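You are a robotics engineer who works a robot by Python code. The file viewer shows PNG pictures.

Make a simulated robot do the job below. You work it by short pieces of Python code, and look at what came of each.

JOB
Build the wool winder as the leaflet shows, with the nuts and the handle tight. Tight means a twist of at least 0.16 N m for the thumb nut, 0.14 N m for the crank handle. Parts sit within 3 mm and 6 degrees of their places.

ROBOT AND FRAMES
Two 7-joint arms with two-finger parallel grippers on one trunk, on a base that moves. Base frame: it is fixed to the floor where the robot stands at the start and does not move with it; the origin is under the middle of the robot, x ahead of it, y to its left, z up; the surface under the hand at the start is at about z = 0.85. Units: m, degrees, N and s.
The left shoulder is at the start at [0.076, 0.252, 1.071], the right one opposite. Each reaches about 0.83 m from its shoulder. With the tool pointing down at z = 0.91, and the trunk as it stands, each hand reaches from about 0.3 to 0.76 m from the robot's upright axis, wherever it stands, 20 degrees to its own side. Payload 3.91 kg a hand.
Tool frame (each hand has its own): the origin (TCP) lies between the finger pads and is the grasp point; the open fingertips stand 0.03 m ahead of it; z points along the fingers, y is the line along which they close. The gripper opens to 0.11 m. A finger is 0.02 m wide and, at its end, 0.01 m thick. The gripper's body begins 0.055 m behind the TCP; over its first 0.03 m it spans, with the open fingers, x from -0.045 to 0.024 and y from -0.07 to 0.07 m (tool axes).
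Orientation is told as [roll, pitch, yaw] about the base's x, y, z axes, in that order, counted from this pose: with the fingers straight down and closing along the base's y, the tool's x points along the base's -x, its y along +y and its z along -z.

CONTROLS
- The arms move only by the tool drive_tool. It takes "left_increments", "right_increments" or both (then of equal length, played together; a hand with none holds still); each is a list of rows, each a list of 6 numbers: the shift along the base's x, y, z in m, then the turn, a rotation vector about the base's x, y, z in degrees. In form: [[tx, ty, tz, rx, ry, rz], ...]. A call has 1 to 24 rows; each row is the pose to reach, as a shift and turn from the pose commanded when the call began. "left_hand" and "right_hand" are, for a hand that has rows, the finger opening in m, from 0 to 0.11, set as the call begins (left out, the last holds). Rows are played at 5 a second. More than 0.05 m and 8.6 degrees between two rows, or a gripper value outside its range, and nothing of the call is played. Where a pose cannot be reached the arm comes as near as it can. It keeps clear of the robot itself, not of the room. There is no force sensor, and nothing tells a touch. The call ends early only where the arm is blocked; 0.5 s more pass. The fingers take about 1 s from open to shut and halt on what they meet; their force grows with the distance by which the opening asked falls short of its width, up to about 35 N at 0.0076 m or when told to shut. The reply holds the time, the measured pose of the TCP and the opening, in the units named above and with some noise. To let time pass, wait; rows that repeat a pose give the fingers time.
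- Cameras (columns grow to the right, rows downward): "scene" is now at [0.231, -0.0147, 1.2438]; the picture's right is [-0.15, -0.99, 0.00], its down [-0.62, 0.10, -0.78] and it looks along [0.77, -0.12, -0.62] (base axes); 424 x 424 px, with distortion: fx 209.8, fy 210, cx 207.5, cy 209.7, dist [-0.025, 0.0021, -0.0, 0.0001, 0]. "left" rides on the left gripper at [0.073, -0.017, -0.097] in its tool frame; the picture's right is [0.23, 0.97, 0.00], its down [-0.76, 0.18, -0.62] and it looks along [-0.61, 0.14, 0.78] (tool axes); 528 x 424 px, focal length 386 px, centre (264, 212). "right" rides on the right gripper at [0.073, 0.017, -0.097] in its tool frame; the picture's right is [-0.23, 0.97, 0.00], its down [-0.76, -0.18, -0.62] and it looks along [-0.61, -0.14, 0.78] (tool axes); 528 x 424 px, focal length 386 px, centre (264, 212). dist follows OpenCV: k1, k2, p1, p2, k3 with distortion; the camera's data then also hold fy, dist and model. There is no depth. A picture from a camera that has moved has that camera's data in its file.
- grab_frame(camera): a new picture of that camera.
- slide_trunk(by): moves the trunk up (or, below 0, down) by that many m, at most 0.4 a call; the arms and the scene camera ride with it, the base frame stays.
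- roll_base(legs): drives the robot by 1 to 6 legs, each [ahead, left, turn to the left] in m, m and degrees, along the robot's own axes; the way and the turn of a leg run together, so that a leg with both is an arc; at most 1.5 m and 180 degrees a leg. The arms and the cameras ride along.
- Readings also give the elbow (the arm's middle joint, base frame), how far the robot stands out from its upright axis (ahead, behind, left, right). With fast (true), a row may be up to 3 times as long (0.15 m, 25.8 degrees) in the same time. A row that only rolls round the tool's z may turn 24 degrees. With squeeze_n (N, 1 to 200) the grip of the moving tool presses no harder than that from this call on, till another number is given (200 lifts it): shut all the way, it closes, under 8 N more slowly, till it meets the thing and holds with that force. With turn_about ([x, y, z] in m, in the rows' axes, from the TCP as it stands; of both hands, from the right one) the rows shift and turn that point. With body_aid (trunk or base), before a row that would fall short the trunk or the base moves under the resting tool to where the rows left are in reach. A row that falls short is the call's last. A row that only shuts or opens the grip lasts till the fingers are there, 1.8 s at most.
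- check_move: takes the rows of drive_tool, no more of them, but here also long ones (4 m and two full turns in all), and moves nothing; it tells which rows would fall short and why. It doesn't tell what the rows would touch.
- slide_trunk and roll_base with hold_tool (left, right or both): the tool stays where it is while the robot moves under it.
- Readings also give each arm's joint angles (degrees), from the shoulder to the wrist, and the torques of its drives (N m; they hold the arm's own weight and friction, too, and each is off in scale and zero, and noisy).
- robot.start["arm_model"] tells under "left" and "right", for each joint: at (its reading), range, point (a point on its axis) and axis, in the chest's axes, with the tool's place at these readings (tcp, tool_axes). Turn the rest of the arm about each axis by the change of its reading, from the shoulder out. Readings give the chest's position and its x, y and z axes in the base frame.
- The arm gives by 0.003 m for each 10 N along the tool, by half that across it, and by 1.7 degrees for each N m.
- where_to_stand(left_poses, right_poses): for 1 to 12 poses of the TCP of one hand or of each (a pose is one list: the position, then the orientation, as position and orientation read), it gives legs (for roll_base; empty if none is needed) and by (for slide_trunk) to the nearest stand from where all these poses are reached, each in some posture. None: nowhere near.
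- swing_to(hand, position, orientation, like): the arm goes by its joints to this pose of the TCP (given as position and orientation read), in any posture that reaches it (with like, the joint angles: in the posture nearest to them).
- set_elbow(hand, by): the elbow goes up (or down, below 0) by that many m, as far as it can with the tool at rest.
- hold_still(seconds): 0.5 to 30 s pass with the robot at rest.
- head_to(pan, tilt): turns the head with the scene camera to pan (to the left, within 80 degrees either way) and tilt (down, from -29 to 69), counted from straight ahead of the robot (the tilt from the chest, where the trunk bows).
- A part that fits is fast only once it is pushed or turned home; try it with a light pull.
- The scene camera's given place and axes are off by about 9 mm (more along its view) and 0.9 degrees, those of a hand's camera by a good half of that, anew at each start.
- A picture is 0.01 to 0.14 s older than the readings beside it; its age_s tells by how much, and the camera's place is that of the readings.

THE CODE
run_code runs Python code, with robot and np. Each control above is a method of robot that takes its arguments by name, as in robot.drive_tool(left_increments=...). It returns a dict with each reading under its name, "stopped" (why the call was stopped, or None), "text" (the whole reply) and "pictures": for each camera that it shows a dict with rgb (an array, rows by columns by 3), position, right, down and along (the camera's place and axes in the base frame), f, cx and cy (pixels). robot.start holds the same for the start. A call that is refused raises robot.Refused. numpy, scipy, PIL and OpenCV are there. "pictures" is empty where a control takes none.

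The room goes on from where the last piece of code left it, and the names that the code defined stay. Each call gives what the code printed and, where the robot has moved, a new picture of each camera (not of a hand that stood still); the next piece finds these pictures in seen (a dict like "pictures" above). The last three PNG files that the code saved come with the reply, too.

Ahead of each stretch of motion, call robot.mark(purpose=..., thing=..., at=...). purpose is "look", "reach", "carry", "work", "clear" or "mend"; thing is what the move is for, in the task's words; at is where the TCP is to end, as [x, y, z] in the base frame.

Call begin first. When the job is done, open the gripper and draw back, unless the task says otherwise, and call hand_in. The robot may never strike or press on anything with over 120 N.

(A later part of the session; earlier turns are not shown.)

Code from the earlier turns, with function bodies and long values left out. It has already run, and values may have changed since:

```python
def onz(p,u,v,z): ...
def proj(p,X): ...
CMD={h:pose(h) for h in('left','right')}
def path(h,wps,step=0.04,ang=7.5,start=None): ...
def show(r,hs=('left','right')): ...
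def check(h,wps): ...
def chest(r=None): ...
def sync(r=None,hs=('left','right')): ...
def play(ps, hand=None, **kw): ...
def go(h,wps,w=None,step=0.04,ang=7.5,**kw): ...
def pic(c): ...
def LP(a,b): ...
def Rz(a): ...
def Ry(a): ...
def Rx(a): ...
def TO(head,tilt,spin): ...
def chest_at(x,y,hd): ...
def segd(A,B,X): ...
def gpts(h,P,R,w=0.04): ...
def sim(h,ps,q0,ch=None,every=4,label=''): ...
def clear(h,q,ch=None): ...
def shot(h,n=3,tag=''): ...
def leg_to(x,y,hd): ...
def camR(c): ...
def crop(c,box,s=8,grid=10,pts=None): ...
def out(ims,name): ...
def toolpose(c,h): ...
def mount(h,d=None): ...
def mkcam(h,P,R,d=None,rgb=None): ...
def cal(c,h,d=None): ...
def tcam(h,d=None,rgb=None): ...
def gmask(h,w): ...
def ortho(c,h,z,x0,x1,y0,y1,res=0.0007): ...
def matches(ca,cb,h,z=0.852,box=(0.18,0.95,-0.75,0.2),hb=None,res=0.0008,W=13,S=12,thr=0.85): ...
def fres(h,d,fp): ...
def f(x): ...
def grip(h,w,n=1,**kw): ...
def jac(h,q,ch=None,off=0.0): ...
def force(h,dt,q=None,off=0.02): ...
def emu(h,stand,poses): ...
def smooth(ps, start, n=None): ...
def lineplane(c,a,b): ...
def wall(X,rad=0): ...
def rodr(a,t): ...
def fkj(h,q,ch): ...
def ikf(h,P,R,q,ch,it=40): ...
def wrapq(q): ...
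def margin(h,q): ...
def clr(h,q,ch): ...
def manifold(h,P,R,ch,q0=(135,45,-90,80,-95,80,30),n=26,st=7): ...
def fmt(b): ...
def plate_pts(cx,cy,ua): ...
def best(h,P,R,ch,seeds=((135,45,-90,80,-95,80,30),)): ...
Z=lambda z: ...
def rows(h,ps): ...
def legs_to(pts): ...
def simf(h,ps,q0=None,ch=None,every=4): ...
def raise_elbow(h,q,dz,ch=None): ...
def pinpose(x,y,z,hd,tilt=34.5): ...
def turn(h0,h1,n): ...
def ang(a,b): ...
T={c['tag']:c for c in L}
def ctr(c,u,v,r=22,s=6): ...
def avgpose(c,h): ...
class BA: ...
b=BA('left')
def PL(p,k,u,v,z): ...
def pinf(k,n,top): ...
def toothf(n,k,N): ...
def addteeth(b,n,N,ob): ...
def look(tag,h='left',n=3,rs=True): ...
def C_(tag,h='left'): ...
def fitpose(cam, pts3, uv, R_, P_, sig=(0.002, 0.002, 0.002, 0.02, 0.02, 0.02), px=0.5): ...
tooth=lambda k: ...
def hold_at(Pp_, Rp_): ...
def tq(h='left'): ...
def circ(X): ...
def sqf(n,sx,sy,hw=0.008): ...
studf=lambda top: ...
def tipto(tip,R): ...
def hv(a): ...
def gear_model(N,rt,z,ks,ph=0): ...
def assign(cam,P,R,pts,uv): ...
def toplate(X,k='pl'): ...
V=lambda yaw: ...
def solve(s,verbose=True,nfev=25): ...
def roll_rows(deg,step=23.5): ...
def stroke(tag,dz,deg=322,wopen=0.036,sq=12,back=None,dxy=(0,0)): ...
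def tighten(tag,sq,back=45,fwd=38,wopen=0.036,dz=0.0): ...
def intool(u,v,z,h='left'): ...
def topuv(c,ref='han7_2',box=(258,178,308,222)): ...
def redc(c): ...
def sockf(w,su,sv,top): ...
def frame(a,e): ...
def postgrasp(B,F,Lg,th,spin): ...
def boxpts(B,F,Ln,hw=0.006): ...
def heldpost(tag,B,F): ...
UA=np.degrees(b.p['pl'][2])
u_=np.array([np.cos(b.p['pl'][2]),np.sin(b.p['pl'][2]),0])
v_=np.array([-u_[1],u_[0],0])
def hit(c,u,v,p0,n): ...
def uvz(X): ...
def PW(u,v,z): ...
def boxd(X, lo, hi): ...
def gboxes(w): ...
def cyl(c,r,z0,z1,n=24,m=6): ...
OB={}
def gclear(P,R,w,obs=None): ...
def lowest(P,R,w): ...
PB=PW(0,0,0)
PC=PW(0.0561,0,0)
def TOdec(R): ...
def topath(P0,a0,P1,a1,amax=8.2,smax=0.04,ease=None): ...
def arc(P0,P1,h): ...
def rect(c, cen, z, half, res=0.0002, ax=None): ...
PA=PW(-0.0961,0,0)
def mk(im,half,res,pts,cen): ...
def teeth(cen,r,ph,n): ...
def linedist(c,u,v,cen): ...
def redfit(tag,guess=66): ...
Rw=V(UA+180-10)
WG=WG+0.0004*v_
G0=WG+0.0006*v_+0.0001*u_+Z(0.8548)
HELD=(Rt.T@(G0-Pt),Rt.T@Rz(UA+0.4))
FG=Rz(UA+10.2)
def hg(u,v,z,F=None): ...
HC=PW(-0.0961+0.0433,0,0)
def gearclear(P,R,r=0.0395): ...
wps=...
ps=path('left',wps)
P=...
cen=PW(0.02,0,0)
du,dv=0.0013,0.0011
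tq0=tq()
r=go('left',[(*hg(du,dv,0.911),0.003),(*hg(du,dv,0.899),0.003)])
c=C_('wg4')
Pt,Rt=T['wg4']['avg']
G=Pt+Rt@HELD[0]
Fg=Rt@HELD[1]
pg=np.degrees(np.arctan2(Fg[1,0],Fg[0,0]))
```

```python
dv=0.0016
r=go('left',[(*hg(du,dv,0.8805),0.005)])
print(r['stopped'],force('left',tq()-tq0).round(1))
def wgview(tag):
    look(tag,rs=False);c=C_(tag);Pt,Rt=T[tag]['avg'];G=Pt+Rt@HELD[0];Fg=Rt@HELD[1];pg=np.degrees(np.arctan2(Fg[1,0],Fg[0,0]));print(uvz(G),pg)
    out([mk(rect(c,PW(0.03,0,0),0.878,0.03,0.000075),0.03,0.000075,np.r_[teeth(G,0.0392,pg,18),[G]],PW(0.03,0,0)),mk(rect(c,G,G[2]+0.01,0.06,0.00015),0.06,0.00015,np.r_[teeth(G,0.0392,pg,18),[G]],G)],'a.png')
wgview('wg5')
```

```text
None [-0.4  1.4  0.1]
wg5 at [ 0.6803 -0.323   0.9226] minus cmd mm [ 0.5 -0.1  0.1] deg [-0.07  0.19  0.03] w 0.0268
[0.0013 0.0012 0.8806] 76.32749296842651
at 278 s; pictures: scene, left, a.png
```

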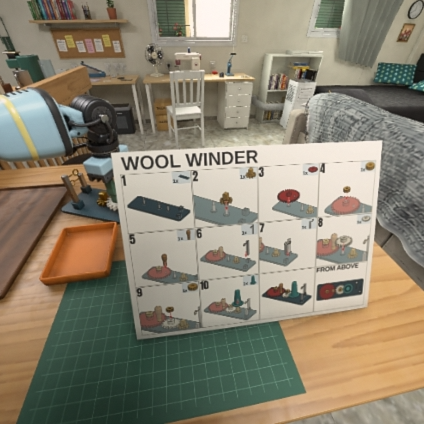

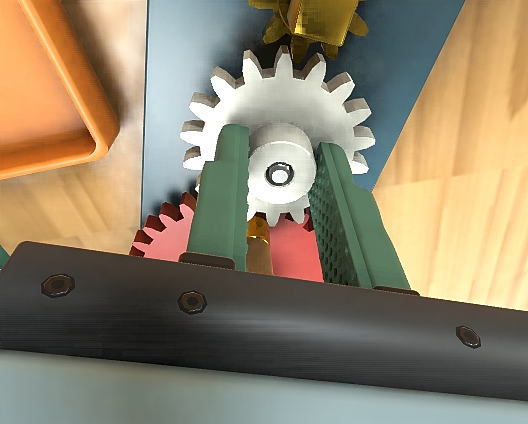

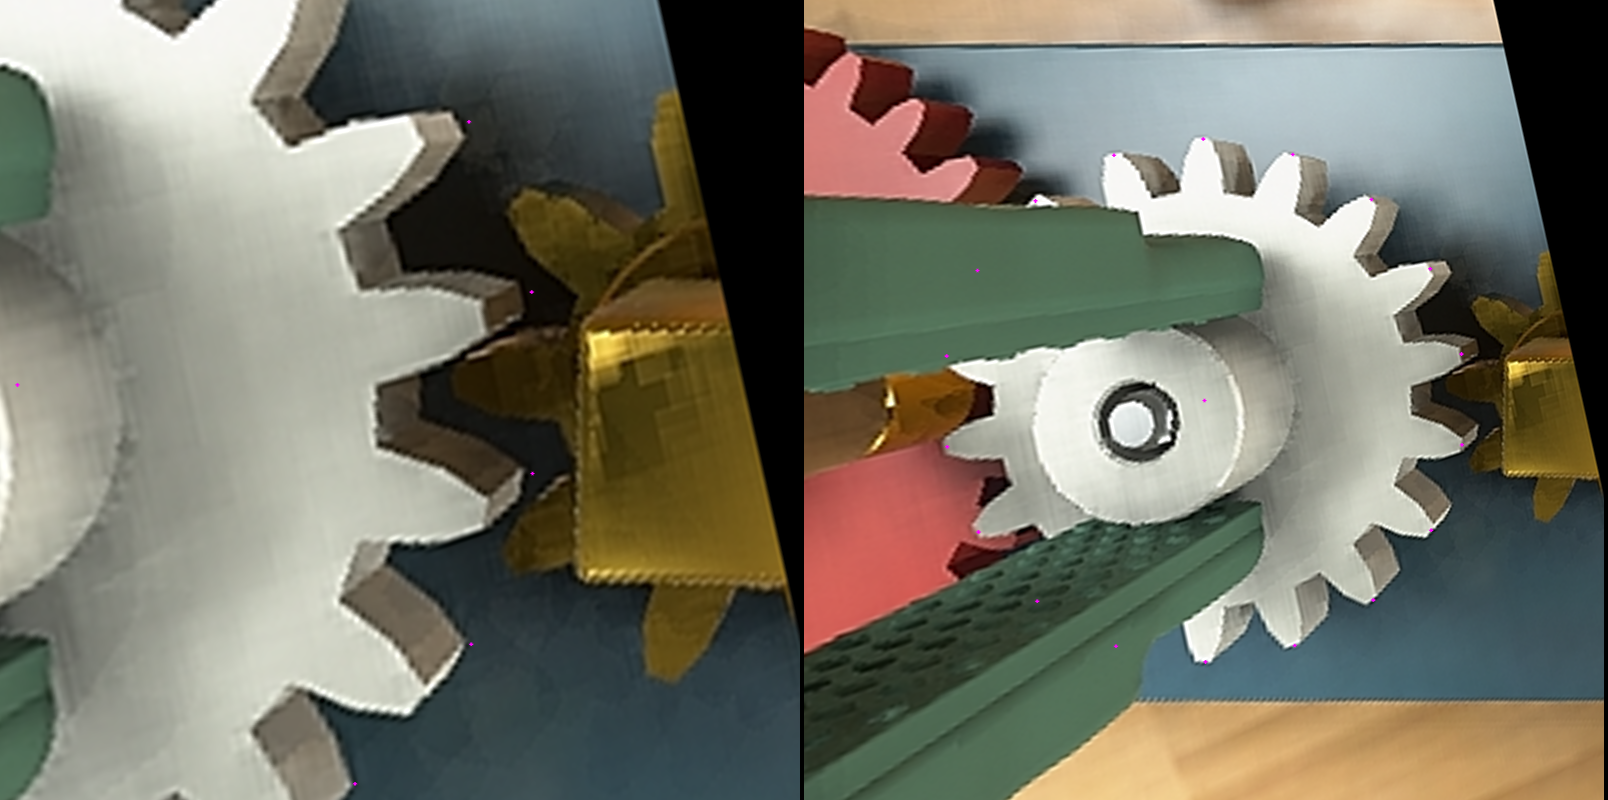

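```python
r=go('left',[(*hg(du,dv,0.8645),0.003)])
print(r['stopped'],force('left',tq()-tq0).round(1))
wgview('wg6')
```

```text
None [ 0.5 -0.5 -6.2]
wg6 at [ 0.6803 -0.3227  0.9087] minus cmd mm [0.5 0.2 2.2] deg [-0.03 -0.18 -0.03] w 0.0268
[0.0017 0.0011 0.8667] 76.27096324667176
at 280 s; pictures: scene, left, a.png
```

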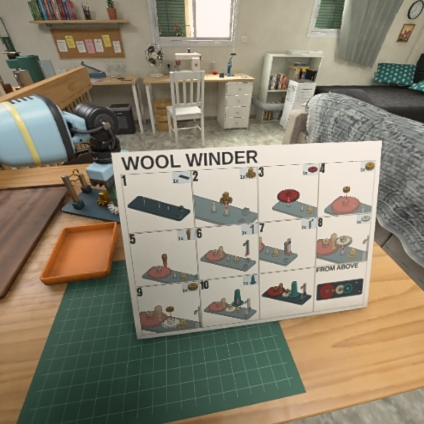

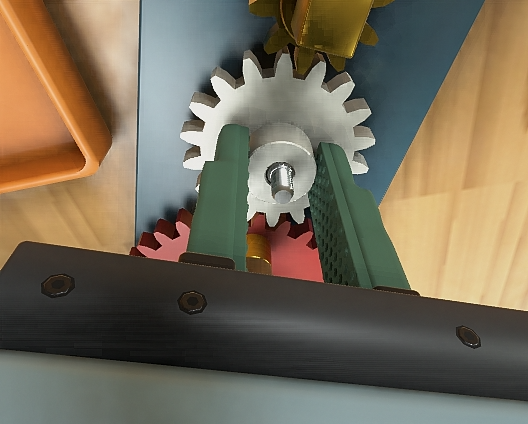

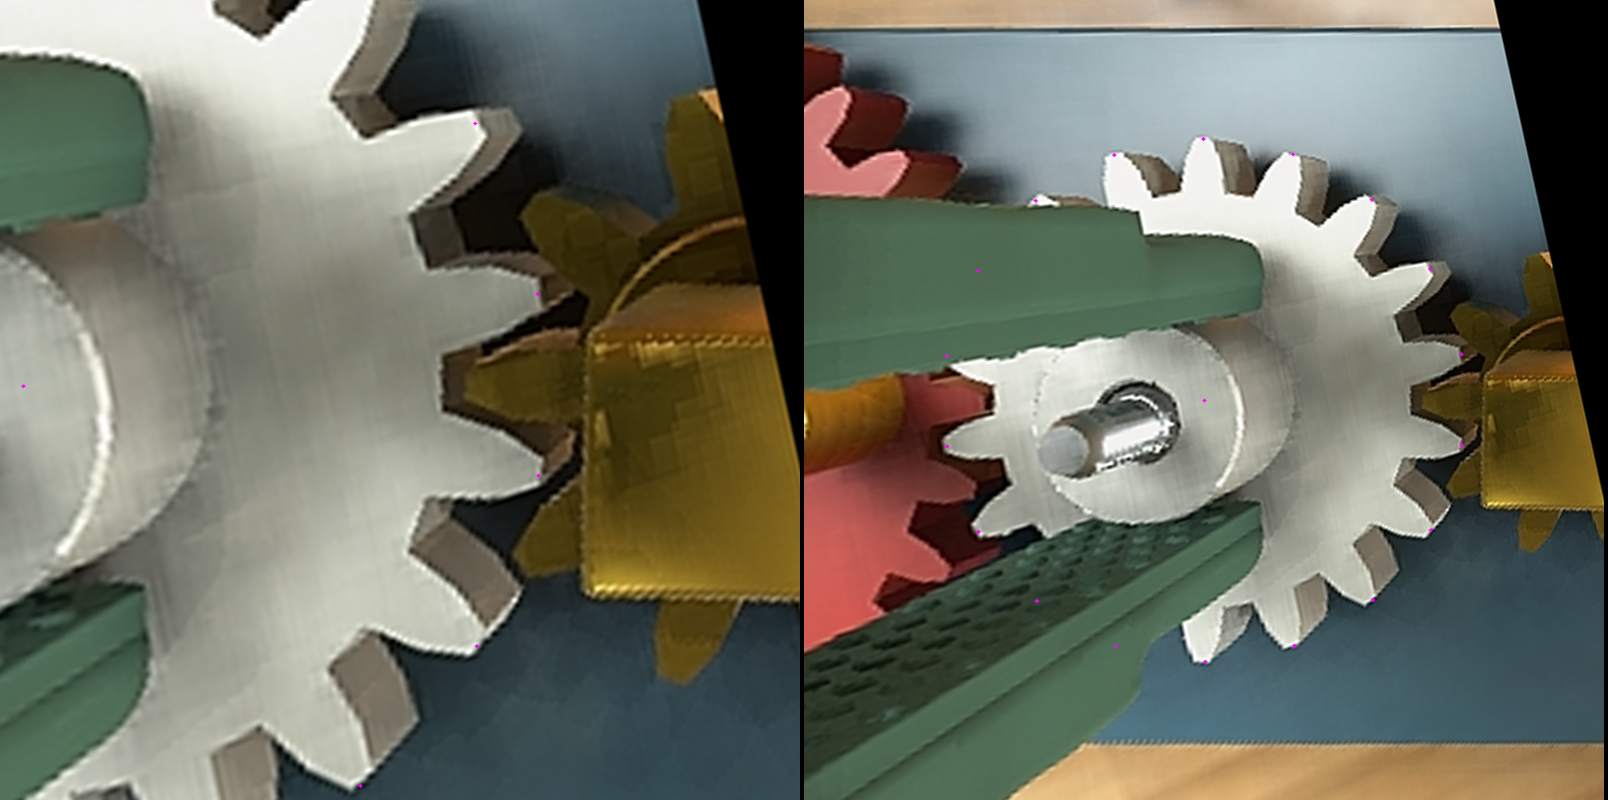

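```python
c=C_('wg6');out([crop(c,(255,150,310,215),12)],'a.png')
OB['pinB']=np.r_[cyl(PW(0,0,0),0.005,0.868,0.908),cyl(PW(0,0,0),0.0139,0.877,0.893),cyl(PW(0,0,0),0.039,0.868,0.877)]
N2=np.r_[b.p['nut2'][:2],0];P0,R0_=hg(du,dv,0.8665)
Rn2=V(270)
wps=[(P0+Z(0.045),R0_,0.025),(PW(0.0,0.05,0.985),V(250)),(np.array([0.52,-0.14,0.98]),V(263)),(N2+Z(0.925),Rn2,0.035)]
ps=path('left',wps,start=(P0,R0_))
for P,R in ps:
    g=gclear(P,R,0.042);ks=sorted(g,key=lambda k:g[k][1])[:2];print(P.round(3),[(k,g[k][0],float(g[k][1])) for k in ks])
q=simf('left',ps+[(N2+Z(0.8885),Rn2)],every=2)
print(check('left',ps+[(N2+Z(0.8885),Rn2)]))
```

```text
[ 0.68  -0.323  0.931] [('pinB', 'tip+', 9.9), ('pinion', 'tip+', 32.9)]
[ 0.68  -0.323  0.953] [('pinB', 'tip+', 21.3), ('crank', 'tip+', 34.9)]
[ 0.657 -0.314  0.969] [('crank', 'tip+', 30.8), ('pinB', 'tip+', 31.2)]
[ 0.635 -0.305  0.985] [('crank', 'tip+', 37.1), ('pinB', 'tip+', 48.9)]
[ 0.615 -0.277  0.984] [('pinB', 'tip+', 62.7), ('crank', 'tip+', 66.0)]
[ 0.596 -0.25   0.983] [('tall', 'fin+', 70.5), ('pinion', 'tip+', 82.8)]
[ 0.577 -0.222  0.982] [('tall', 'fin+', 74.1), ('eye', 'fin+', 90.7)]
[ 0.558 -0.195  0.982] [('tall', 'body', 89.7), ('eye', 'body', 105.9)]
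[ 0.539 -0.167  0.981] [('tall', 'body', 105.8), ('eye', 'body', 122.9)]
[ 0.52 -0.14  0.98] [('tall', 'body', 122.8), ('eye', 'body', 140.1)]
[ 0.507 -0.115  0.966] [('tall', 'body', 130.9), ('eye', 'body', 147.7)]
[ 0.494 -0.09   0.952] [('tall', 'body', 145.7), ('eye', 'body', 161.5)]
[ 0.481 -0.065  0.939] [('tall', 'body', 164.1), ('eye', 'body', 179.7)]
[ 0.468 -0.041  0.925] [('tall', 'body', 186.3), ('eye', 'body', 201.5)]
1 [ 0.68  -0.323  0.953] [ 137   53 -104   74  -81   91  116]  m 24 j6 leaf 0.118 wall 0.240 [ 0.459 -0.107  1.132]
3 [ 0.635 -0.305  0.985] [ 142   60 -103   87  -80   95  126]  m 20 j6 leaf 0.091 wall 0.203 [ 0.441 -0.067  1.141]
5 [ 0.596 -0.25   0.983] [ 145   72 -103   99  -81   98  132]  m 17 j6 leaf 0.122 wall 0.145 [ 0.408 -0.01   1.127]
7 [ 0.558 -0.195  0.982] [ 148   83 -103  109  -83  102  135]  m 13 j6 leaf 0.156 wall 0.093 [0.366 0.037 1.105]
9 [ 0.52 -0.14  0.98] [ 150   95 -101  116  -84  107  135]  m 8 j6 leaf 0.202 wall 0.052 [0.318 0.074 1.076]
11 [ 0.494 -0.09   0.952] [ 150  105 -101  120  -88  108  132]  m 7 j6 leaf 0.246 wall 0.029 [0.268 0.096 1.046]
13 [ 0.468 -0.041  0.925] [ 149  116 -101  121  -93  108  126]  m 7 j6 leaf 0.266 wall 0.017 [0.215 0.108 1.021]
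14 [ 0.468 -0.041  0.888] [ 147  117 -106  122  -96  102  125]  m 13 j6 leaf 0.266 wall 0.015 [0.206 0.11  1.017]
every row is in reach
at 280 s; pictures: scene, a.png
```

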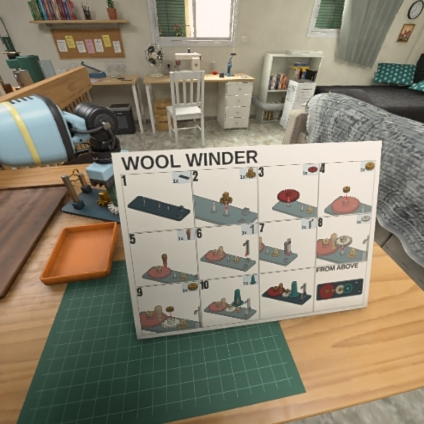

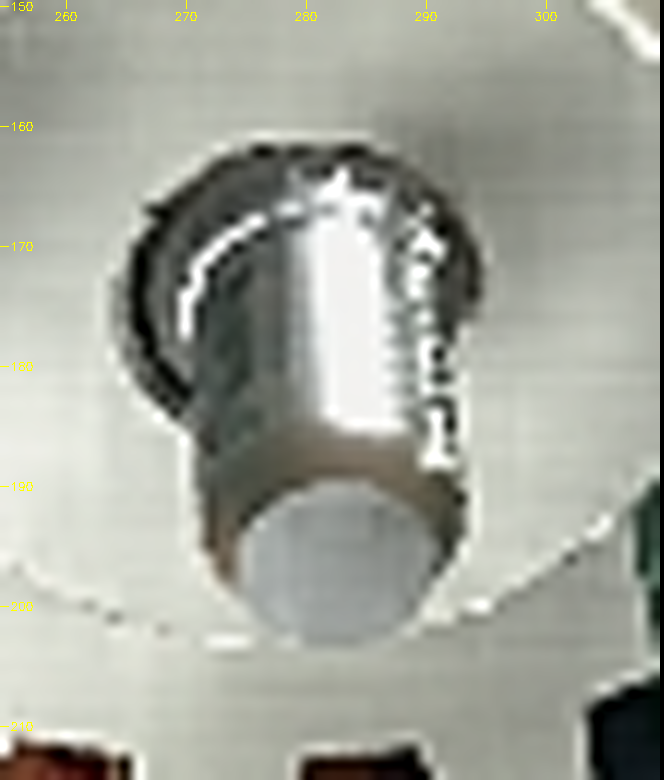

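```python
print(uvz(onz(c,282.3,196.3,0.9076)),uvz(onz(c,282.3,196.3,0.9066)),uvz(onz(c,279.5,174,0.893)))
ch=chest();qs=simf('left',ps[:4],every=10)
Pn2=N2+Z(0.935)
cands=[]
for q in manifold('left',Pn2,Rn2,ch,np.array([64,125,-56,124,-73,60,124.])):
    m,j=margin('left',q);lf,wl,tb,E=clr('left',q,ch);cands.append((wrapq(q),m,j,wl,E))
for q,m,j,wl,E in cands[::2]:
    if m>8 and wl>0.03: print(q.round(),round(m),j,round(wl,3),E.round(3))
```

```text
[0.0025 0.0011 0.9076] [0.0018 0.0008 0.9066] [0.0021 0.0011 0.893 ]
3 [ 0.635 -0.305  0.985] [ 142   60 -103   87  -80   95  126]  m 20 j6 leaf 0.091 wall 0.203 [ 0.441 -0.067  1.141]
[ 66. 128. -54. 121. -68.  65. 119.] 19 2 0.123 [0.206 0.072 1.243]
[ 52. 135. -51. 121. -59.  54. 112.] 12 2 0.123 [0.22  0.034 1.292]
[ 73. 125. -56. 121. -72.  71. 121.] 22 2 0.121 [0.202 0.086 1.217]
[ 90. 120. -63. 121. -78.  81. 124.] 23 4 0.068 [0.199 0.105 1.165]
at 280 s; pictures: none, as the robot has not moved
```

```python
OB['cone']=np.r_[cyl([0.543,0.106],0.039,0.855,0.865),cyl([0.543,0.106],0.026,0.865,0.90),cyl([0.543,0.106],0.018,0.90,0.957)]
def simj(q0,q1,w=0.042,n=10):
    ch=chest()
    for s in np.linspace(0,1,n+1):
        q=np.array(q0)+(np.array(q1)-q0)*s;P,R,_,_=fkj('left',q,ch);lf,wl,tb,E=clr('left',q,ch);g=gclear(P,R,w);k=min(g,key=lambda k:g[k][1])
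        print(P.round(3),np.round(TOdec(R)[1]),'leaf %.3f wall %.3f'%(lf,wl),E.round(3),k,g[k][0],float(g[k][1]))
qn=np.array([73,125,-56,121,-72,71,121.])
simj(qs,qn)
```

```text
[ 0.635 -0.305  0.985] 1.0 leaf 0.091 wall 0.203 [ 0.441 -0.067  1.141] crank tip+ 37.1
[ 0.622 -0.28   0.95 ] 5.0 leaf 0.122 wall 0.167 [ 0.429 -0.037  1.113] pinB tip+ 37.6
[ 0.607 -0.252  0.922] 10.0 leaf 0.150 wall 0.135 [ 0.41  -0.008  1.093] tall back 28.1
[ 0.591 -0.221  0.901] 13.0 leaf 0.178 wall 0.105 [0.386 0.02  1.08 ] tall body 12.9
[ 0.573 -0.189  0.887] 14.0 leaf 0.202 wall 0.080 [0.357 0.046 1.077] tall back 36.1
[ 0.555 -0.156  0.88 ] 15.0 leaf 0.225 wall 0.058 [0.327 0.068 1.082] tall back 58.5
[ 0.536 -0.124  0.88 ] 14.0 leaf 0.246 wall 0.045 [0.297 0.085 1.096] tall back 87.8
[ 0.517 -0.095  0.886] 11.0 leaf 0.265 wall 0.044 [0.268 0.096 1.118] cone cam 67.6
[ 0.499 -0.071  0.899] 8.0 leaf 0.266 wall 0.058 [0.242 0.1   1.146] cone cam 55.7
[ 0.482 -0.051  0.915] 4.0 leaf 0.266 wall 0.085 [0.22  0.097 1.181] cone cam 59.9
[ 0.468 -0.039  0.934] 1.0 leaf 0.266 wall 0.122 [0.203 0.086 1.218] cone cam 81.2
at 280 s; pictures: none, as the robot has not moved
```

```python
idx=7
q7_=simf('left',ps[:idx+1],every=20)
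for q in manifold('left',*ps[idx],ch,q7_):
    q=wrapq(q);m,j=margin('left',q);lf,wl,tb,E=clr('left',q,ch)
    if m>3 and 1.1<E[2] and E[1]>-0.1: print(q.round(),round(m),j,round(lf,3),round(wl,3),E.round(3))
```

```text
7 [ 0.558 -0.195  0.982] [ 148   83 -103  109  -83  102  135]  m 13 j6 leaf 0.156 wall 0.093 [0.366 0.037 1.105]
[ 148.   83. -103.  109.  -83.  102.  135.] 13 6 0.156 0.093 [0.366 0.037 1.105]
[ 155.   83. -111.  109.  -82.  101.  135.] 14 6 0.156 0.094 [0.365 0.038 1.11 ]
[ 163.   82. -119.  109.  -81.  100.  134.] 7 1 0.156 0.095 [0.364 0.038 1.115]
at 280 s; pictures: none, as the robot has not moved
```

```python
CN=np.array([0.543,0.106,0])
for st in [(-0.047,-0.428,-32),(-0.05,-0.445,-32),(-0.05,-0.445,-36),(-0.06,-0.46,-32)]:
    ch2=chest_at(*st);print(st)
    q,ok=ikf('left',*ps[3],qs,ch2)
    print(' nut');simf('left',ps[3:]+[(N2+Z(0.8885),Rn2)],q0=q,ch=ch2,every=5)
    q,ok=ikf('left',PB+Z(0.98),V(-10),np.r_[qs[:6],-140],ch2)
    pc=path('left',[(PW(0.0,0.06,1.03),V(10)),(CN+Z(1.03),V(90)),(CN+Z(0.965),V(90))],start=(PB+Z(0.98),V(-10)))
    print(' cone');simf('left',pc,q0=q,ch=ch2,every=7)
```

```text
(-0.047, -0.428, -32)
 nut
4 [ 0.558 -0.195  0.982] [ 151   90 -101  108  -84  107  129]  m 8 j6 leaf 0.156 wall 0.113 [0.349 0.013 1.079]
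9 [ 0.481 -0.065  0.939] [152 116 -97 117 -93 114 121]  m 1 j6 leaf 0.239 wall 0.061 [0.229 0.064 1.007]
11 [ 0.468 -0.041  0.888] [ 151  123 -103  117  -98  108  117]  m 7 j6 leaf 0.239 wall 0.058 [0.193 0.067 0.99 ]
 cone
6 [ 0.595 -0.153  1.03 ] [ 157   87 -101   94  -86  114 -101]  m 1 j6 leaf 0.148 wall 0.124 [0.361 0.003 1.094]
13 [0.543 0.106 1.03 ] [ 163  102  -87   72 -116  127  -98]  m -12 j6 leaf 0.239 wall 0.039 [0.297 0.044 1.044]
15 [0.543 0.106 0.965] [ 162  109  -95   76 -112  119  -96]  m -4 j6 leaf 0.239 wall 0.031 [0.272 0.052 1.018]
(-0.05, -0.445, -32)
 nut
4 [ 0.558 -0.195  0.982] [ 151   92 -101  107  -85  108  126]  m 7 j6 leaf 0.156 wall 0.125 [0.34  0.001 1.075]
9 [ 0.481 -0.065  0.939] [152 117 -97 114 -94 114 118]  m 1 j6 leaf 0.234 wall 0.078 [0.222 0.047 1.005]
11 [ 0.468 -0.041  0.888] [ 151  123 -102  115  -99  108  114]  m 7 j6 leaf 0.234 wall 0.076 [0.187 0.049 0.987]
 cone
6 [ 0.595 -0.153  1.03 ] [ 157   88 -101   92  -88  115 -104]  m 0 j6 leaf 0.148 wall 0.137 [ 0.354 -0.011  1.091]
13 [0.543 0.106 1.03 ] [ 163  101  -86   67 -119  126 -103]  m -11 j6 leaf 0.234 wall 0.039 [0.299 0.025 1.049]
15 [0.543 0.106 0.965] [ 162  108  -94   72 -114  118  -99]  m -3 j6 leaf 0.234 wall 0.031 [0.274 0.033 1.023]
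(-0.05, -0.445, -36)
 nut
4 [ 0.558 -0.195  0.982] [ 153   99 -100  109  -87  112  126]  m 3 j6 leaf 0.156 wall 0.132 [ 0.342 -0.007  1.056]
9 [ 0.481 -0.065  0.939] [153 123 -94 115 -96 118 115]  m -3 j6 leaf 0.220 wall 0.094 [0.225 0.031 0.987]
11 [ 0.468 -0.041  0.888] [ 153  130  -99  115 -102  112  110]  m 3 j6 leaf 0.220 wall 0.094 [0.189 0.031 0.968]
 cone
6 [ 0.595 -0.153  1.03 ] [ 159   94  -98   94  -91  119 -105]  m -4 j6 leaf 0.148 wall 0.145 [ 0.36  -0.02   1.071]
13 [0.543 0.106 1.03 ] [ 160  105  -77   66 -126  129 -107]  m -14 j6 leaf 0.219 wall 0.039 [0.312 0.009 1.04 ]
15 [0.543 0.106 0.965] [ 162  112  -88   71 -120  121 -104]  m -6 j6 leaf 0.220 wall 0.031 [0.286 0.017 1.01 ]
(-0.06, -0.46, -32)
 nut
4 [ 0.558 -0.195  0.982] [ 151   92 -101  104  -87  108  123]  m 7 j6 leaf 0.156 wall 0.139 [ 0.328 -0.013  1.074]
9 [ 0.481 -0.065  0.939] [152 116 -97 111 -95 114 114]  m 1 j6 leaf 0.237 wall 0.093 [0.215 0.032 1.006]
11 [ 0.468 -0.041  0.888] [ 151  122 -102  111 -100  108  110]  m 7 j6 leaf 0.237 wall 0.091 [0.182 0.034 0.989]
 cone
6 [ 0.595 -0.153  1.03 ] [ 157   87 -101   88  -89  115 -108]  m 0 j6 leaf 0.148 wall 0.153 [ 0.345 -0.027  1.092]
13 [0.543 0.106 1.03 ] [ 164   98  -86   60 -122  124 -107]  m -9 j6 leaf 0.235 wall 0.039 [0.3   0.005 1.059]
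15 [0.543 0.106 0.965] [ 162  105  -95   65 -115  116 -103]  m -1 j6 leaf 0.236 wall 0.031 [0.275 0.015 1.032]
at 280 s; pictures: none, as the robot has not moved
```

```python
PBh=PW(0.0020,0.0010,0)
robot.mark(purpose='clear',thing='white gear',at=[float(x) for x in ps[1][0]])
r=play({'left':[(P0,R0_)]*2+ps[:2]},{'left':0.042})
look('wg_on',rs=False)
robot.mark(purpose='reach',thing='thumb nut',at=[float(x) for x in N2+Z(0.8885)])
r=play({'left':ps[2:8]});show(r,('left',))
r=robot.roll_base(legs=legs_to([(-0.052,-0.442,-30.5)]),hold_tool='left');sync(r);show(r,('left',));print(r['robot x, y, heading'],r['stopped'])
pn=path('left',[(np.array([0.505,-0.11,0.955]),V(265)),(N2+Z(0.92),Rn2,0.035)])
simf('left',pn+[(N2+Z(0.8885),Rn2)],every=2);print(check('left',pn+[(N2+Z(0.8885),Rn2)]))
out([crop(C_('wg_on'),(0,0,528,300),2,grid=50)],'a.png')
```

```text
wg_on at [ 0.6804 -0.3232  0.9518] minus cmd mm [ 0.6 -0.3 -1.7] deg [-0.05 -0.17  0.02] w 0.0416
t 282.9 stopped None
left [0.5595, -0.1951, 0.9812] [0.1, 0.1, -101.1] w 0.0416 q [143.6, 83.2, -99.3, 108.9, -83.4, 101.6, 135.1] tq [6.48, -5.76, 7.64, -0.64, 0.27, -0.06, 0.03] el [0.3706, 0.0382, 1.1037]
t 284.9 stopped None
left [0.5601, -0.1951, 0.9802] [0.2, 0.1, -101.4] w 0.0416 q [143.0, 89.0, -97.2, 105.6, -85.7, 104.2, 126.5] tq [5.77, -5.78, 8.11, 0.55, 0.19, -0.14, 0.01] el [0.3378, 0.0057, 1.0914]
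[-0.0555, -0.4424, -30.7] None
1 [ 0.523 -0.138  0.963] [143 100 -97 112 -88 106 125]  m 9 j6 leaf 0.200 wall 0.086 [0.285 0.039 1.068]
3 [ 0.493 -0.087  0.943] [143 111 -96 114 -91 107 122]  m 8 j6 leaf 0.249 wall 0.068 [0.234 0.057 1.046]
5 [ 0.468 -0.041  0.92 ] [142 119 -96 114 -94 105 116]  m 10 j6 leaf 0.251 wall 0.060 [0.189 0.065 1.031]
6 [ 0.468 -0.041  0.888] [ 141  120 -101  115  -97  100  116]  m 15 j6 leaf 0.251 wall 0.060 [0.183 0.065 1.028]
every row is in reach
at 285 s; pictures: scene, right, left, a.png
```

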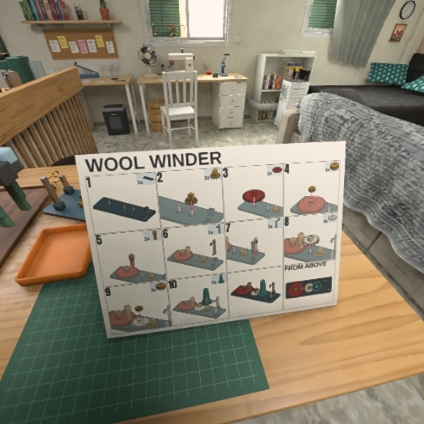

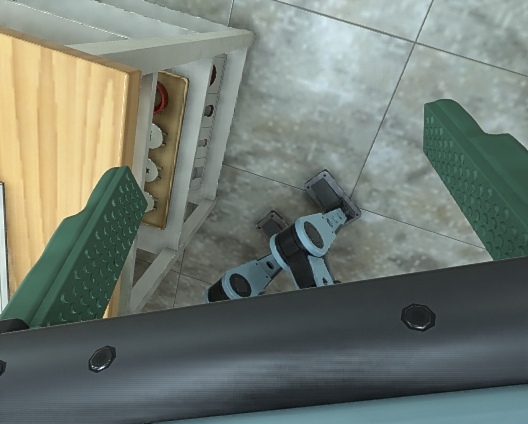

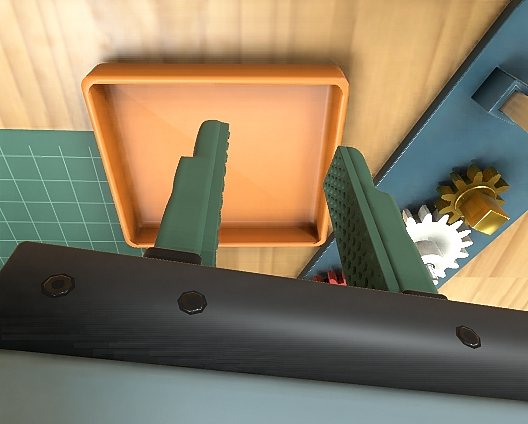

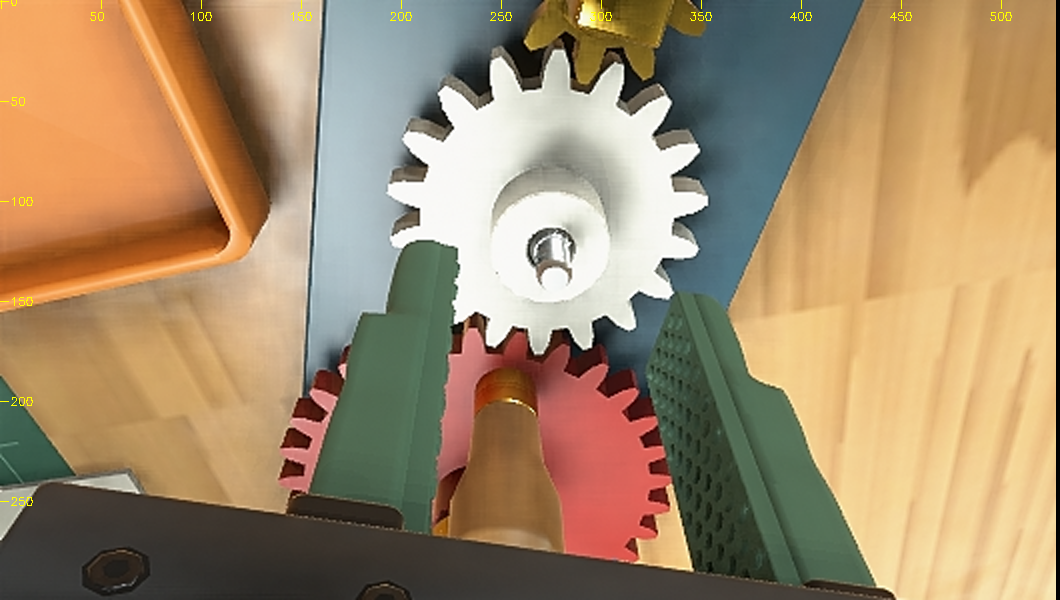

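```python
r=play({'left':pn},{'left':0.046});show(r,('left',))
look('nb0');c=C_('nb0')
out([mk(rect(c,N2,0.8685,0.025,0.0000625),0.025,0.0000625,np.r_[teeth(N2,0.0145,0,18),[N2]],N2)],'a.png')
```

```text
t 286.5 stopped None
left [0.4681, -0.0405, 0.9216] [0.2, -0.2, -89.9] w 0.0459 q [129.9, 118.7, -89.9, 114.1, -90.6, 98.8, 116.3] tq [-2.53, -2.79, 7.9, 0.89, 0.14, -0.17, 0.04] el [0.1793, 0.0683, 1.0647]
nb0 at [ 0.4684 -0.0399  0.922 ] minus cmd mm [0.2 0.8 2. ] deg [-0.18 -0.18  0.07] w 0.0459
at 286 s; pictures: scene, left, a.png
```

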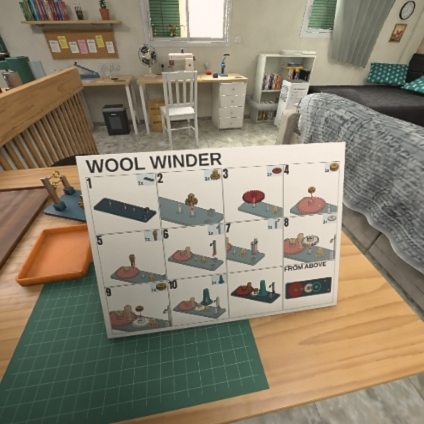

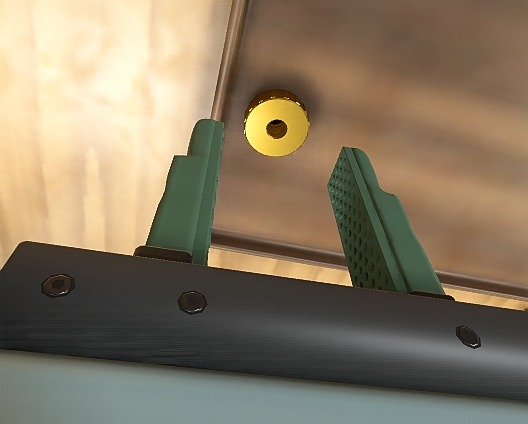

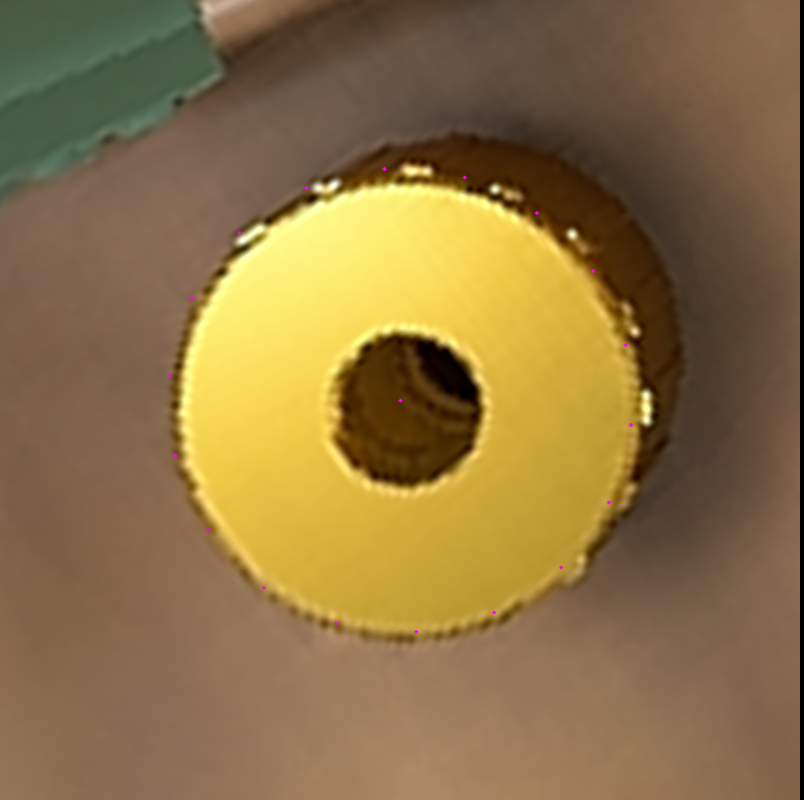

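```python
N2=N2+0.0005*u_-0.0005*v_
out([crop(c,(190,0,330,170),6)],'a.png')
for uv in [(247,10),(235,60),(226,100),(233,10),(222,60),(214,100)]:
    print(uv,[(onz(c,*uv,z)-N2).round(4)[:2].tolist() for z in(0.855,0.862,0.868)])
c0=C_('tray')
for t in('tray','LL2'):
    print(t,proj(C_(t),N2+Z(0.868)))
```

```text
(247, 10) [[-0.022, 0.0417], [-0.0222, 0.0431], [-0.0224, 0.0443]]
(235, 60) [[-0.0232, 0.0213], [-0.0233, 0.0235], [-0.0235, 0.0254]]
(226, 100) [[-0.024, 0.0026], [-0.0241, 0.0056], [-0.0242, 0.0081]]
(233, 10) [[-0.0275, 0.0404], [-0.0275, 0.0419], [-0.0274, 0.0431]]
(222, 60) [[-0.0287, 0.0201], [-0.0286, 0.0223], [-0.0286, 0.0243]]
(214, 100) [[-0.0294, 0.0014], [-0.0293, 0.0044], [-0.0292, 0.007]]
tray [265.9428 120.1423]
LL2 [366.4485  46.4206]
at 286 s; pictures: a.png
```

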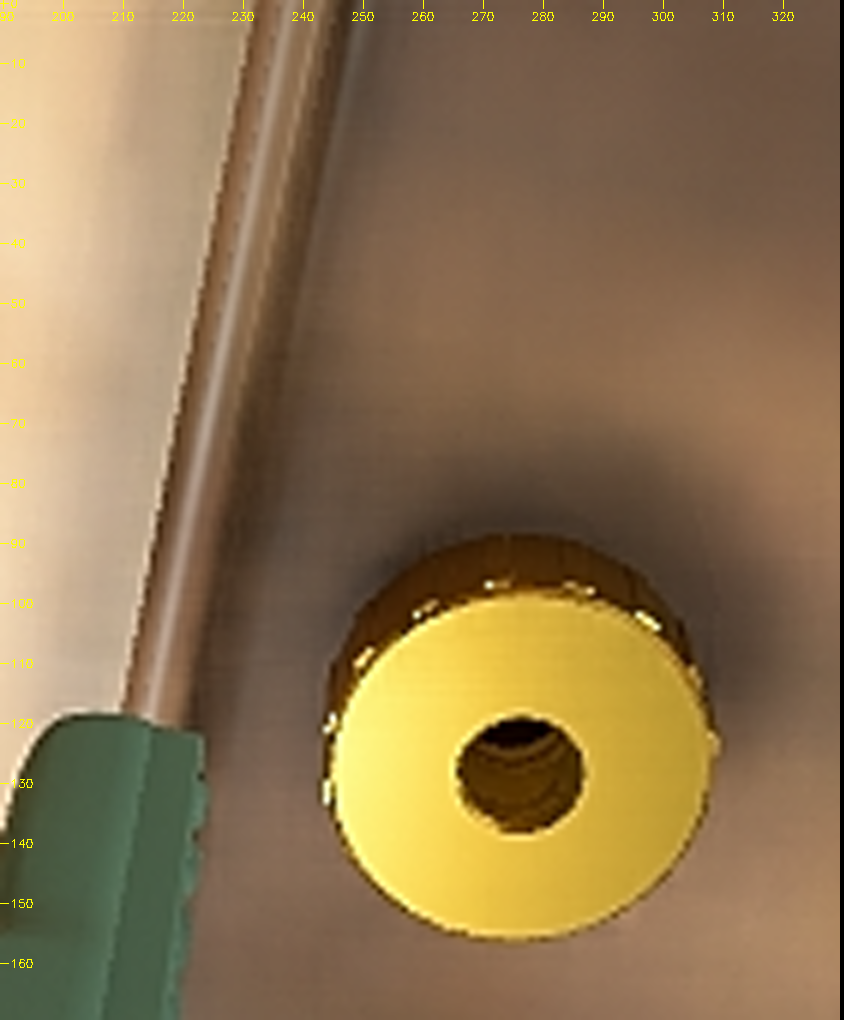

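```python
Rn2=V(190);robot.mark(purpose='reach',thing='thumb nut',at=[float(x) for x in N2+Z(0.8885)])
rr=roll_rows(80,20)
ps=rr+path('left',[(N2+Z(0.900),Rn2,0.012),(N2+Z(0.8885),Rn2,0.006)],start=rr[-1])
tq0=tq()
r=play({'left':ps},{'left':0.040});show(r,('left',))
look('nb1',rs=False);c=C_('nb1')
out([mk(rect(c,N2,0.8685,0.025,0.0000625),0.025,0.0000625,np.r_[teeth(N2,0.0145,0,18),[N2]],N2)],'a.png')
Pt,Rt=T['nb1']['avg'];print('tips',Pt+0.03*Rt[:,2]-N2)
```

```text
t 288.5 stopped None
left [0.4698, -0.0396, 0.8868] [-0.1, 0.2, -169.9] w 0.0399 q [126.3, 118.9, -93.4, 114.4, -92.1, 92.0, 36.4] tq [-2.27, -1.32, 8.11, 0.94, 0.1, -0.28, 0.09] el [0.179, 0.0692, 1.0655]
nb1 at [ 0.469  -0.0403  0.8869] minus cmd mm [ 0.1  0.  -1.6] deg [ 0.18 -0.13  0.17] w 0.0399
tips [0.0002 0.0001 0.8569]
at 288 s; pictures: scene, left, a.png
```

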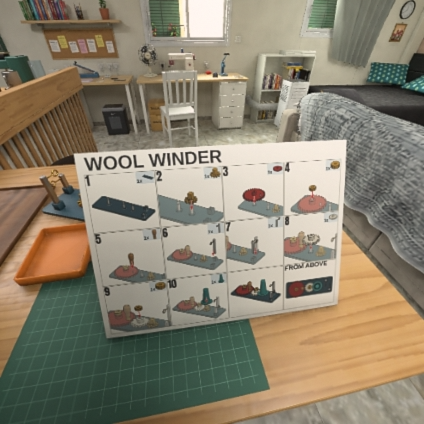

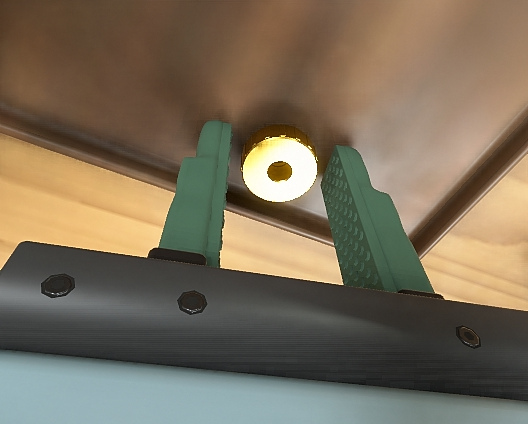

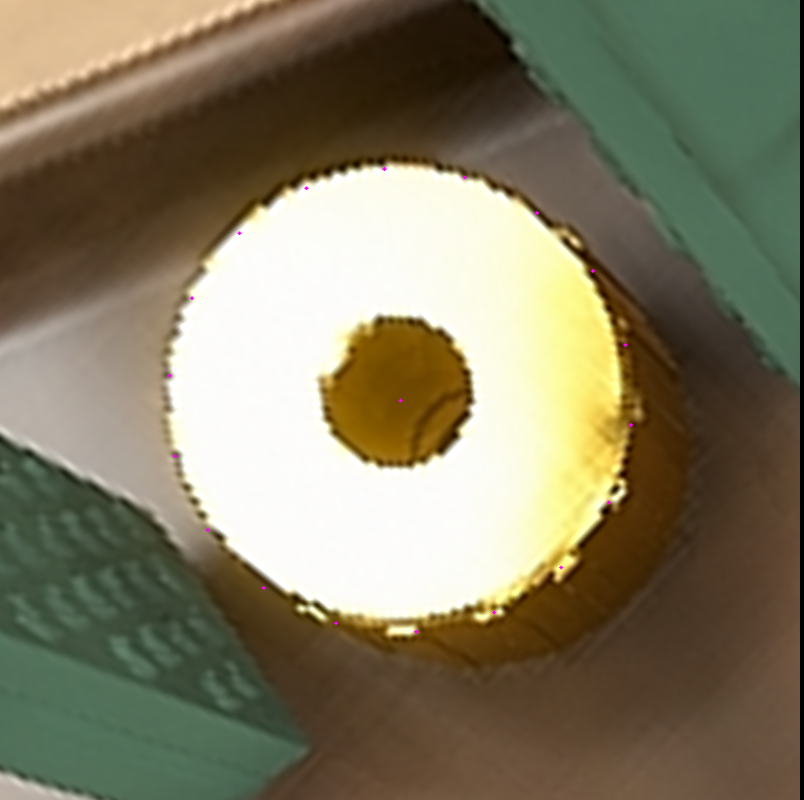

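```python
r=grip('left',0.0,squeeze_n=12);print(r['left_width'])
look('nb2');c=C_('nb2');Pt,Rt=CMD['left']
im=c['rgb'].astype(float)
out([mk(rect(c,Pt,0.8685,0.025,0.0000625,ax=(-Rt[:,0],Rt[:,1])),0.025,0.0000625,[Pt],Pt)],'a.png')
out([crop(C_(t),(230,115,330,215),5,grid=20) for t in('nutA2','nutA4','nb2')],'b.png')
for t in ['nutA%d'%i for i in range(1,7)]+['nutA7_0','nutA7_1','nutA7_2','nutA8_0','nutA8_1','nutA9a','nutA9b']: print(t,uvz(T[t]['avg'][0]).round(4),T[t]['w'])
```

```text
0.0285
nb2 at [ 0.469  -0.0404  0.8869] minus cmd mm [ 0.1 -0.1 -1.6] deg [ 0.22 -0.12  0.18] w 0.0285
nutA1 [0.2609 0.2184 0.889 ] 0.0398
nutA2 [0.2608 0.2185 0.889 ] 0.0288
nutA3 [-0.097  -0.0002  0.9539] 0.0288
nutA4 [-0.0965 -0.0001  0.9345] 0.0288
nutA5 [-0.0967  0.0003  0.9333] 0.0289
nutA6 [-0.096   0.0003  0.9307] 0.0286
nutA7_0 [-0.0973  0.0003  0.9264] 0.0277
nutA7_1 [-0.0963 -0.0002  0.9256] 0.0287
nutA7_2 [-0.0965 -0.0003  0.9238] 0.029
nutA8_0 [-0.096  -0.0001  0.9272] 0.0286
nutA8_1 [-0.0968 -0.0009  0.9263] 0.0287
nutA9a [-0.096   0.0004  0.9271] 0.028
nutA9b [-0.0974 -0.0001  0.9263] 0.028
at 290 s; pictures: scene, left, a.png, b.png
```

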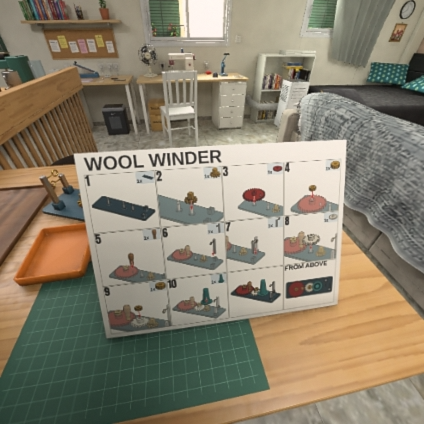

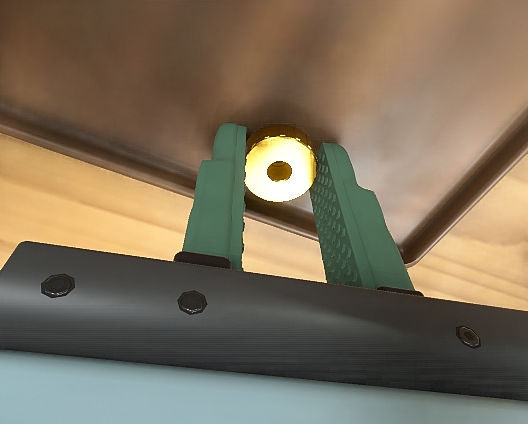

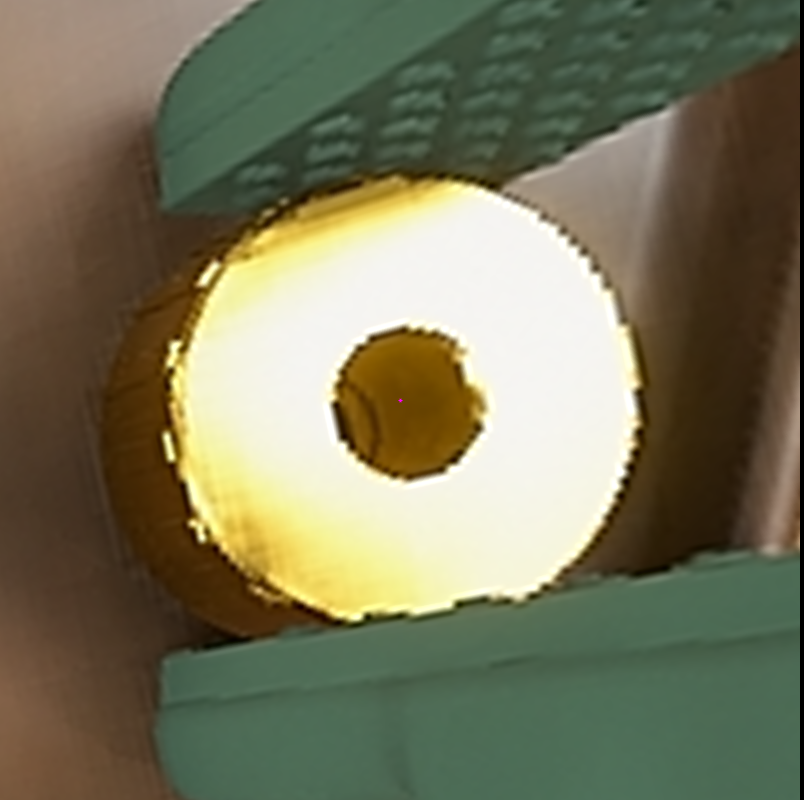

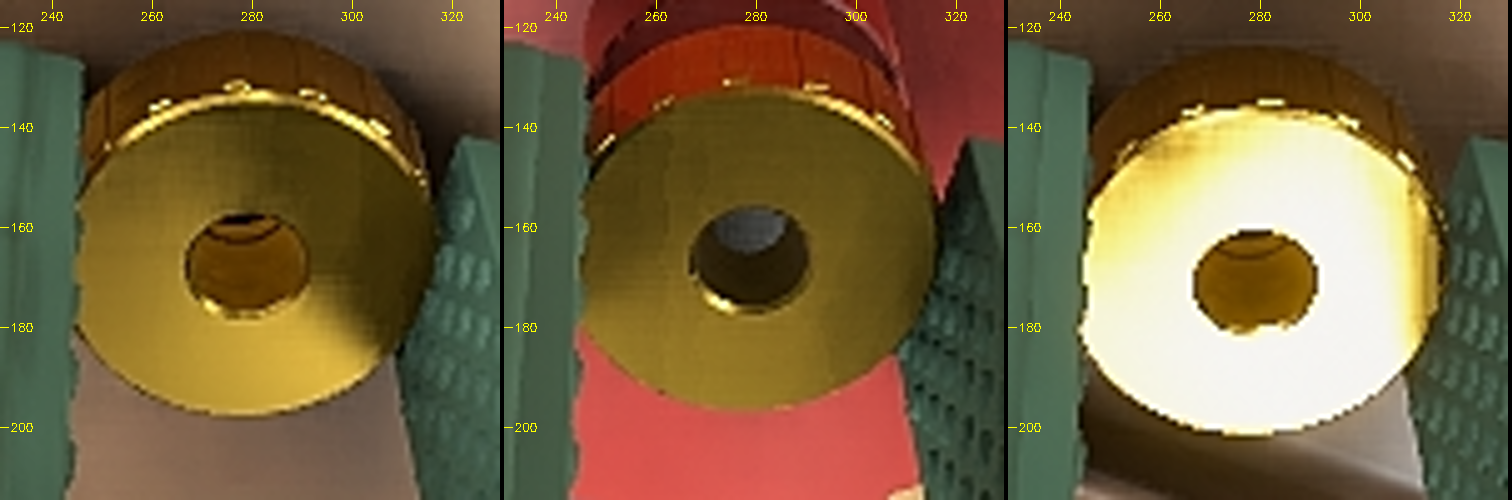

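```python
HELD=(np.array([-0.0006,0,0.0319]),np.eye(3))
def hn(cen,ztcp,yaw):
    R=V(yaw);return np.r_[(cen-R@np.array([HELD[0][0],HELD[0][1],0]))[:2],ztcp],R
P=CMD['left'][0]
wps=[(P+Z(0.025),V(190),0.015),(np.array([0.50,-0.10,0.955]),V(215)),(np.array([0.585,-0.235,0.975]),V(258)),(PW(0.004,0.03,0.968),V(285)),(*hn(PBh,0.953,293),0.02)]
ps=path('left',wps,ang=8.2)
print(min(min(v[1] for v in gclear(P,R,0.029).values()) for P,R in ps))
simf('left',ps,every=3);print(check('left',ps))
```

```text
17.4
2 [ 0.477 -0.055  0.923] [127 116 -88 115 -89  98  46]  m 17 j6 leaf 0.250 wall 0.058 [0.197 0.068 1.071]
5 [ 0.5   -0.1    0.955] [128 108 -84 114 -87 103  72]  m 12 j6 leaf 0.210 wall 0.069 [0.243 0.056 1.077]
8 [ 0.542 -0.167  0.965] [127  95 -83 109 -86 103 102]  m 12 j6 leaf 0.174 wall 0.101 [0.311 0.025 1.086]
11 [ 0.585 -0.235  0.975] [128  82 -83 101 -86 103 129]  m 12 j6 leaf 0.127 wall 0.149 [ 0.373 -0.022  1.095]
14 [ 0.637 -0.291  0.97 ] [127  69 -84  87 -88 101 148]  m 14 j6 leaf 0.096 wall 0.207 [ 0.42 -0.08  1.1 ]
17 [ 0.68  -0.322  0.953] [125  60 -85  74 -90  98 158]  m 14 j7 leaf 0.111 wall 0.254 [ 0.445 -0.127  1.098]
every row is in reach
at 290 s; pictures: scene
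```

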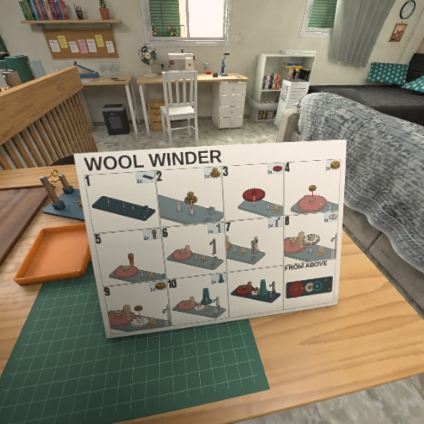

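```python
robot.mark(purpose='carry',thing='thumb nut',at=[float(x) for x in hn(PBh,0.932,293)[0]])
r=play({'left':ps});show(r,('left',))
look('nb3');c=C_('nb3');Pt,Rt=CMD['left'];print(uvz(Pt+Rt@HELD[0]))
out([mk(rect(c,PBh,0.8767,0.06,0.00015),0.06,0.00015,np.r_[teeth(PBh,0.0392,76.3,18),teeth(PBh+0.0561*u_,0.0235,-78.5,10),[PBh]],PBh),crop(c,(220,70,340,220),5,grid=20,pts=proj(c,np.r_[[PBh+Z(0.907)],teeth(PBh+Z(0.893),0.0137,0,16)]))],'a.png')
```

```text
t 293.7 stopped None
left [0.6791, -0.321, 0.9544] [-0.2, -0.1, -67.3] w 0.0285 q [126.8, 59.7, -88.1, 73.9, -88.9, 97.5, 157.7] tq [13.55, -0.76, 8.26, 0.86, 0.14, -0.26, 0.01] el [0.4435, -0.126, 1.1048]
nb3 at [ 0.6789 -0.3217  0.954 ] minus cmd mm [-1.   0.5  1. ] deg [-0.18  0.12 -0.27] w 0.0285
[0.0019 0.0022 0.9221]
at 294 s; pictures: scene, left, a.png
```

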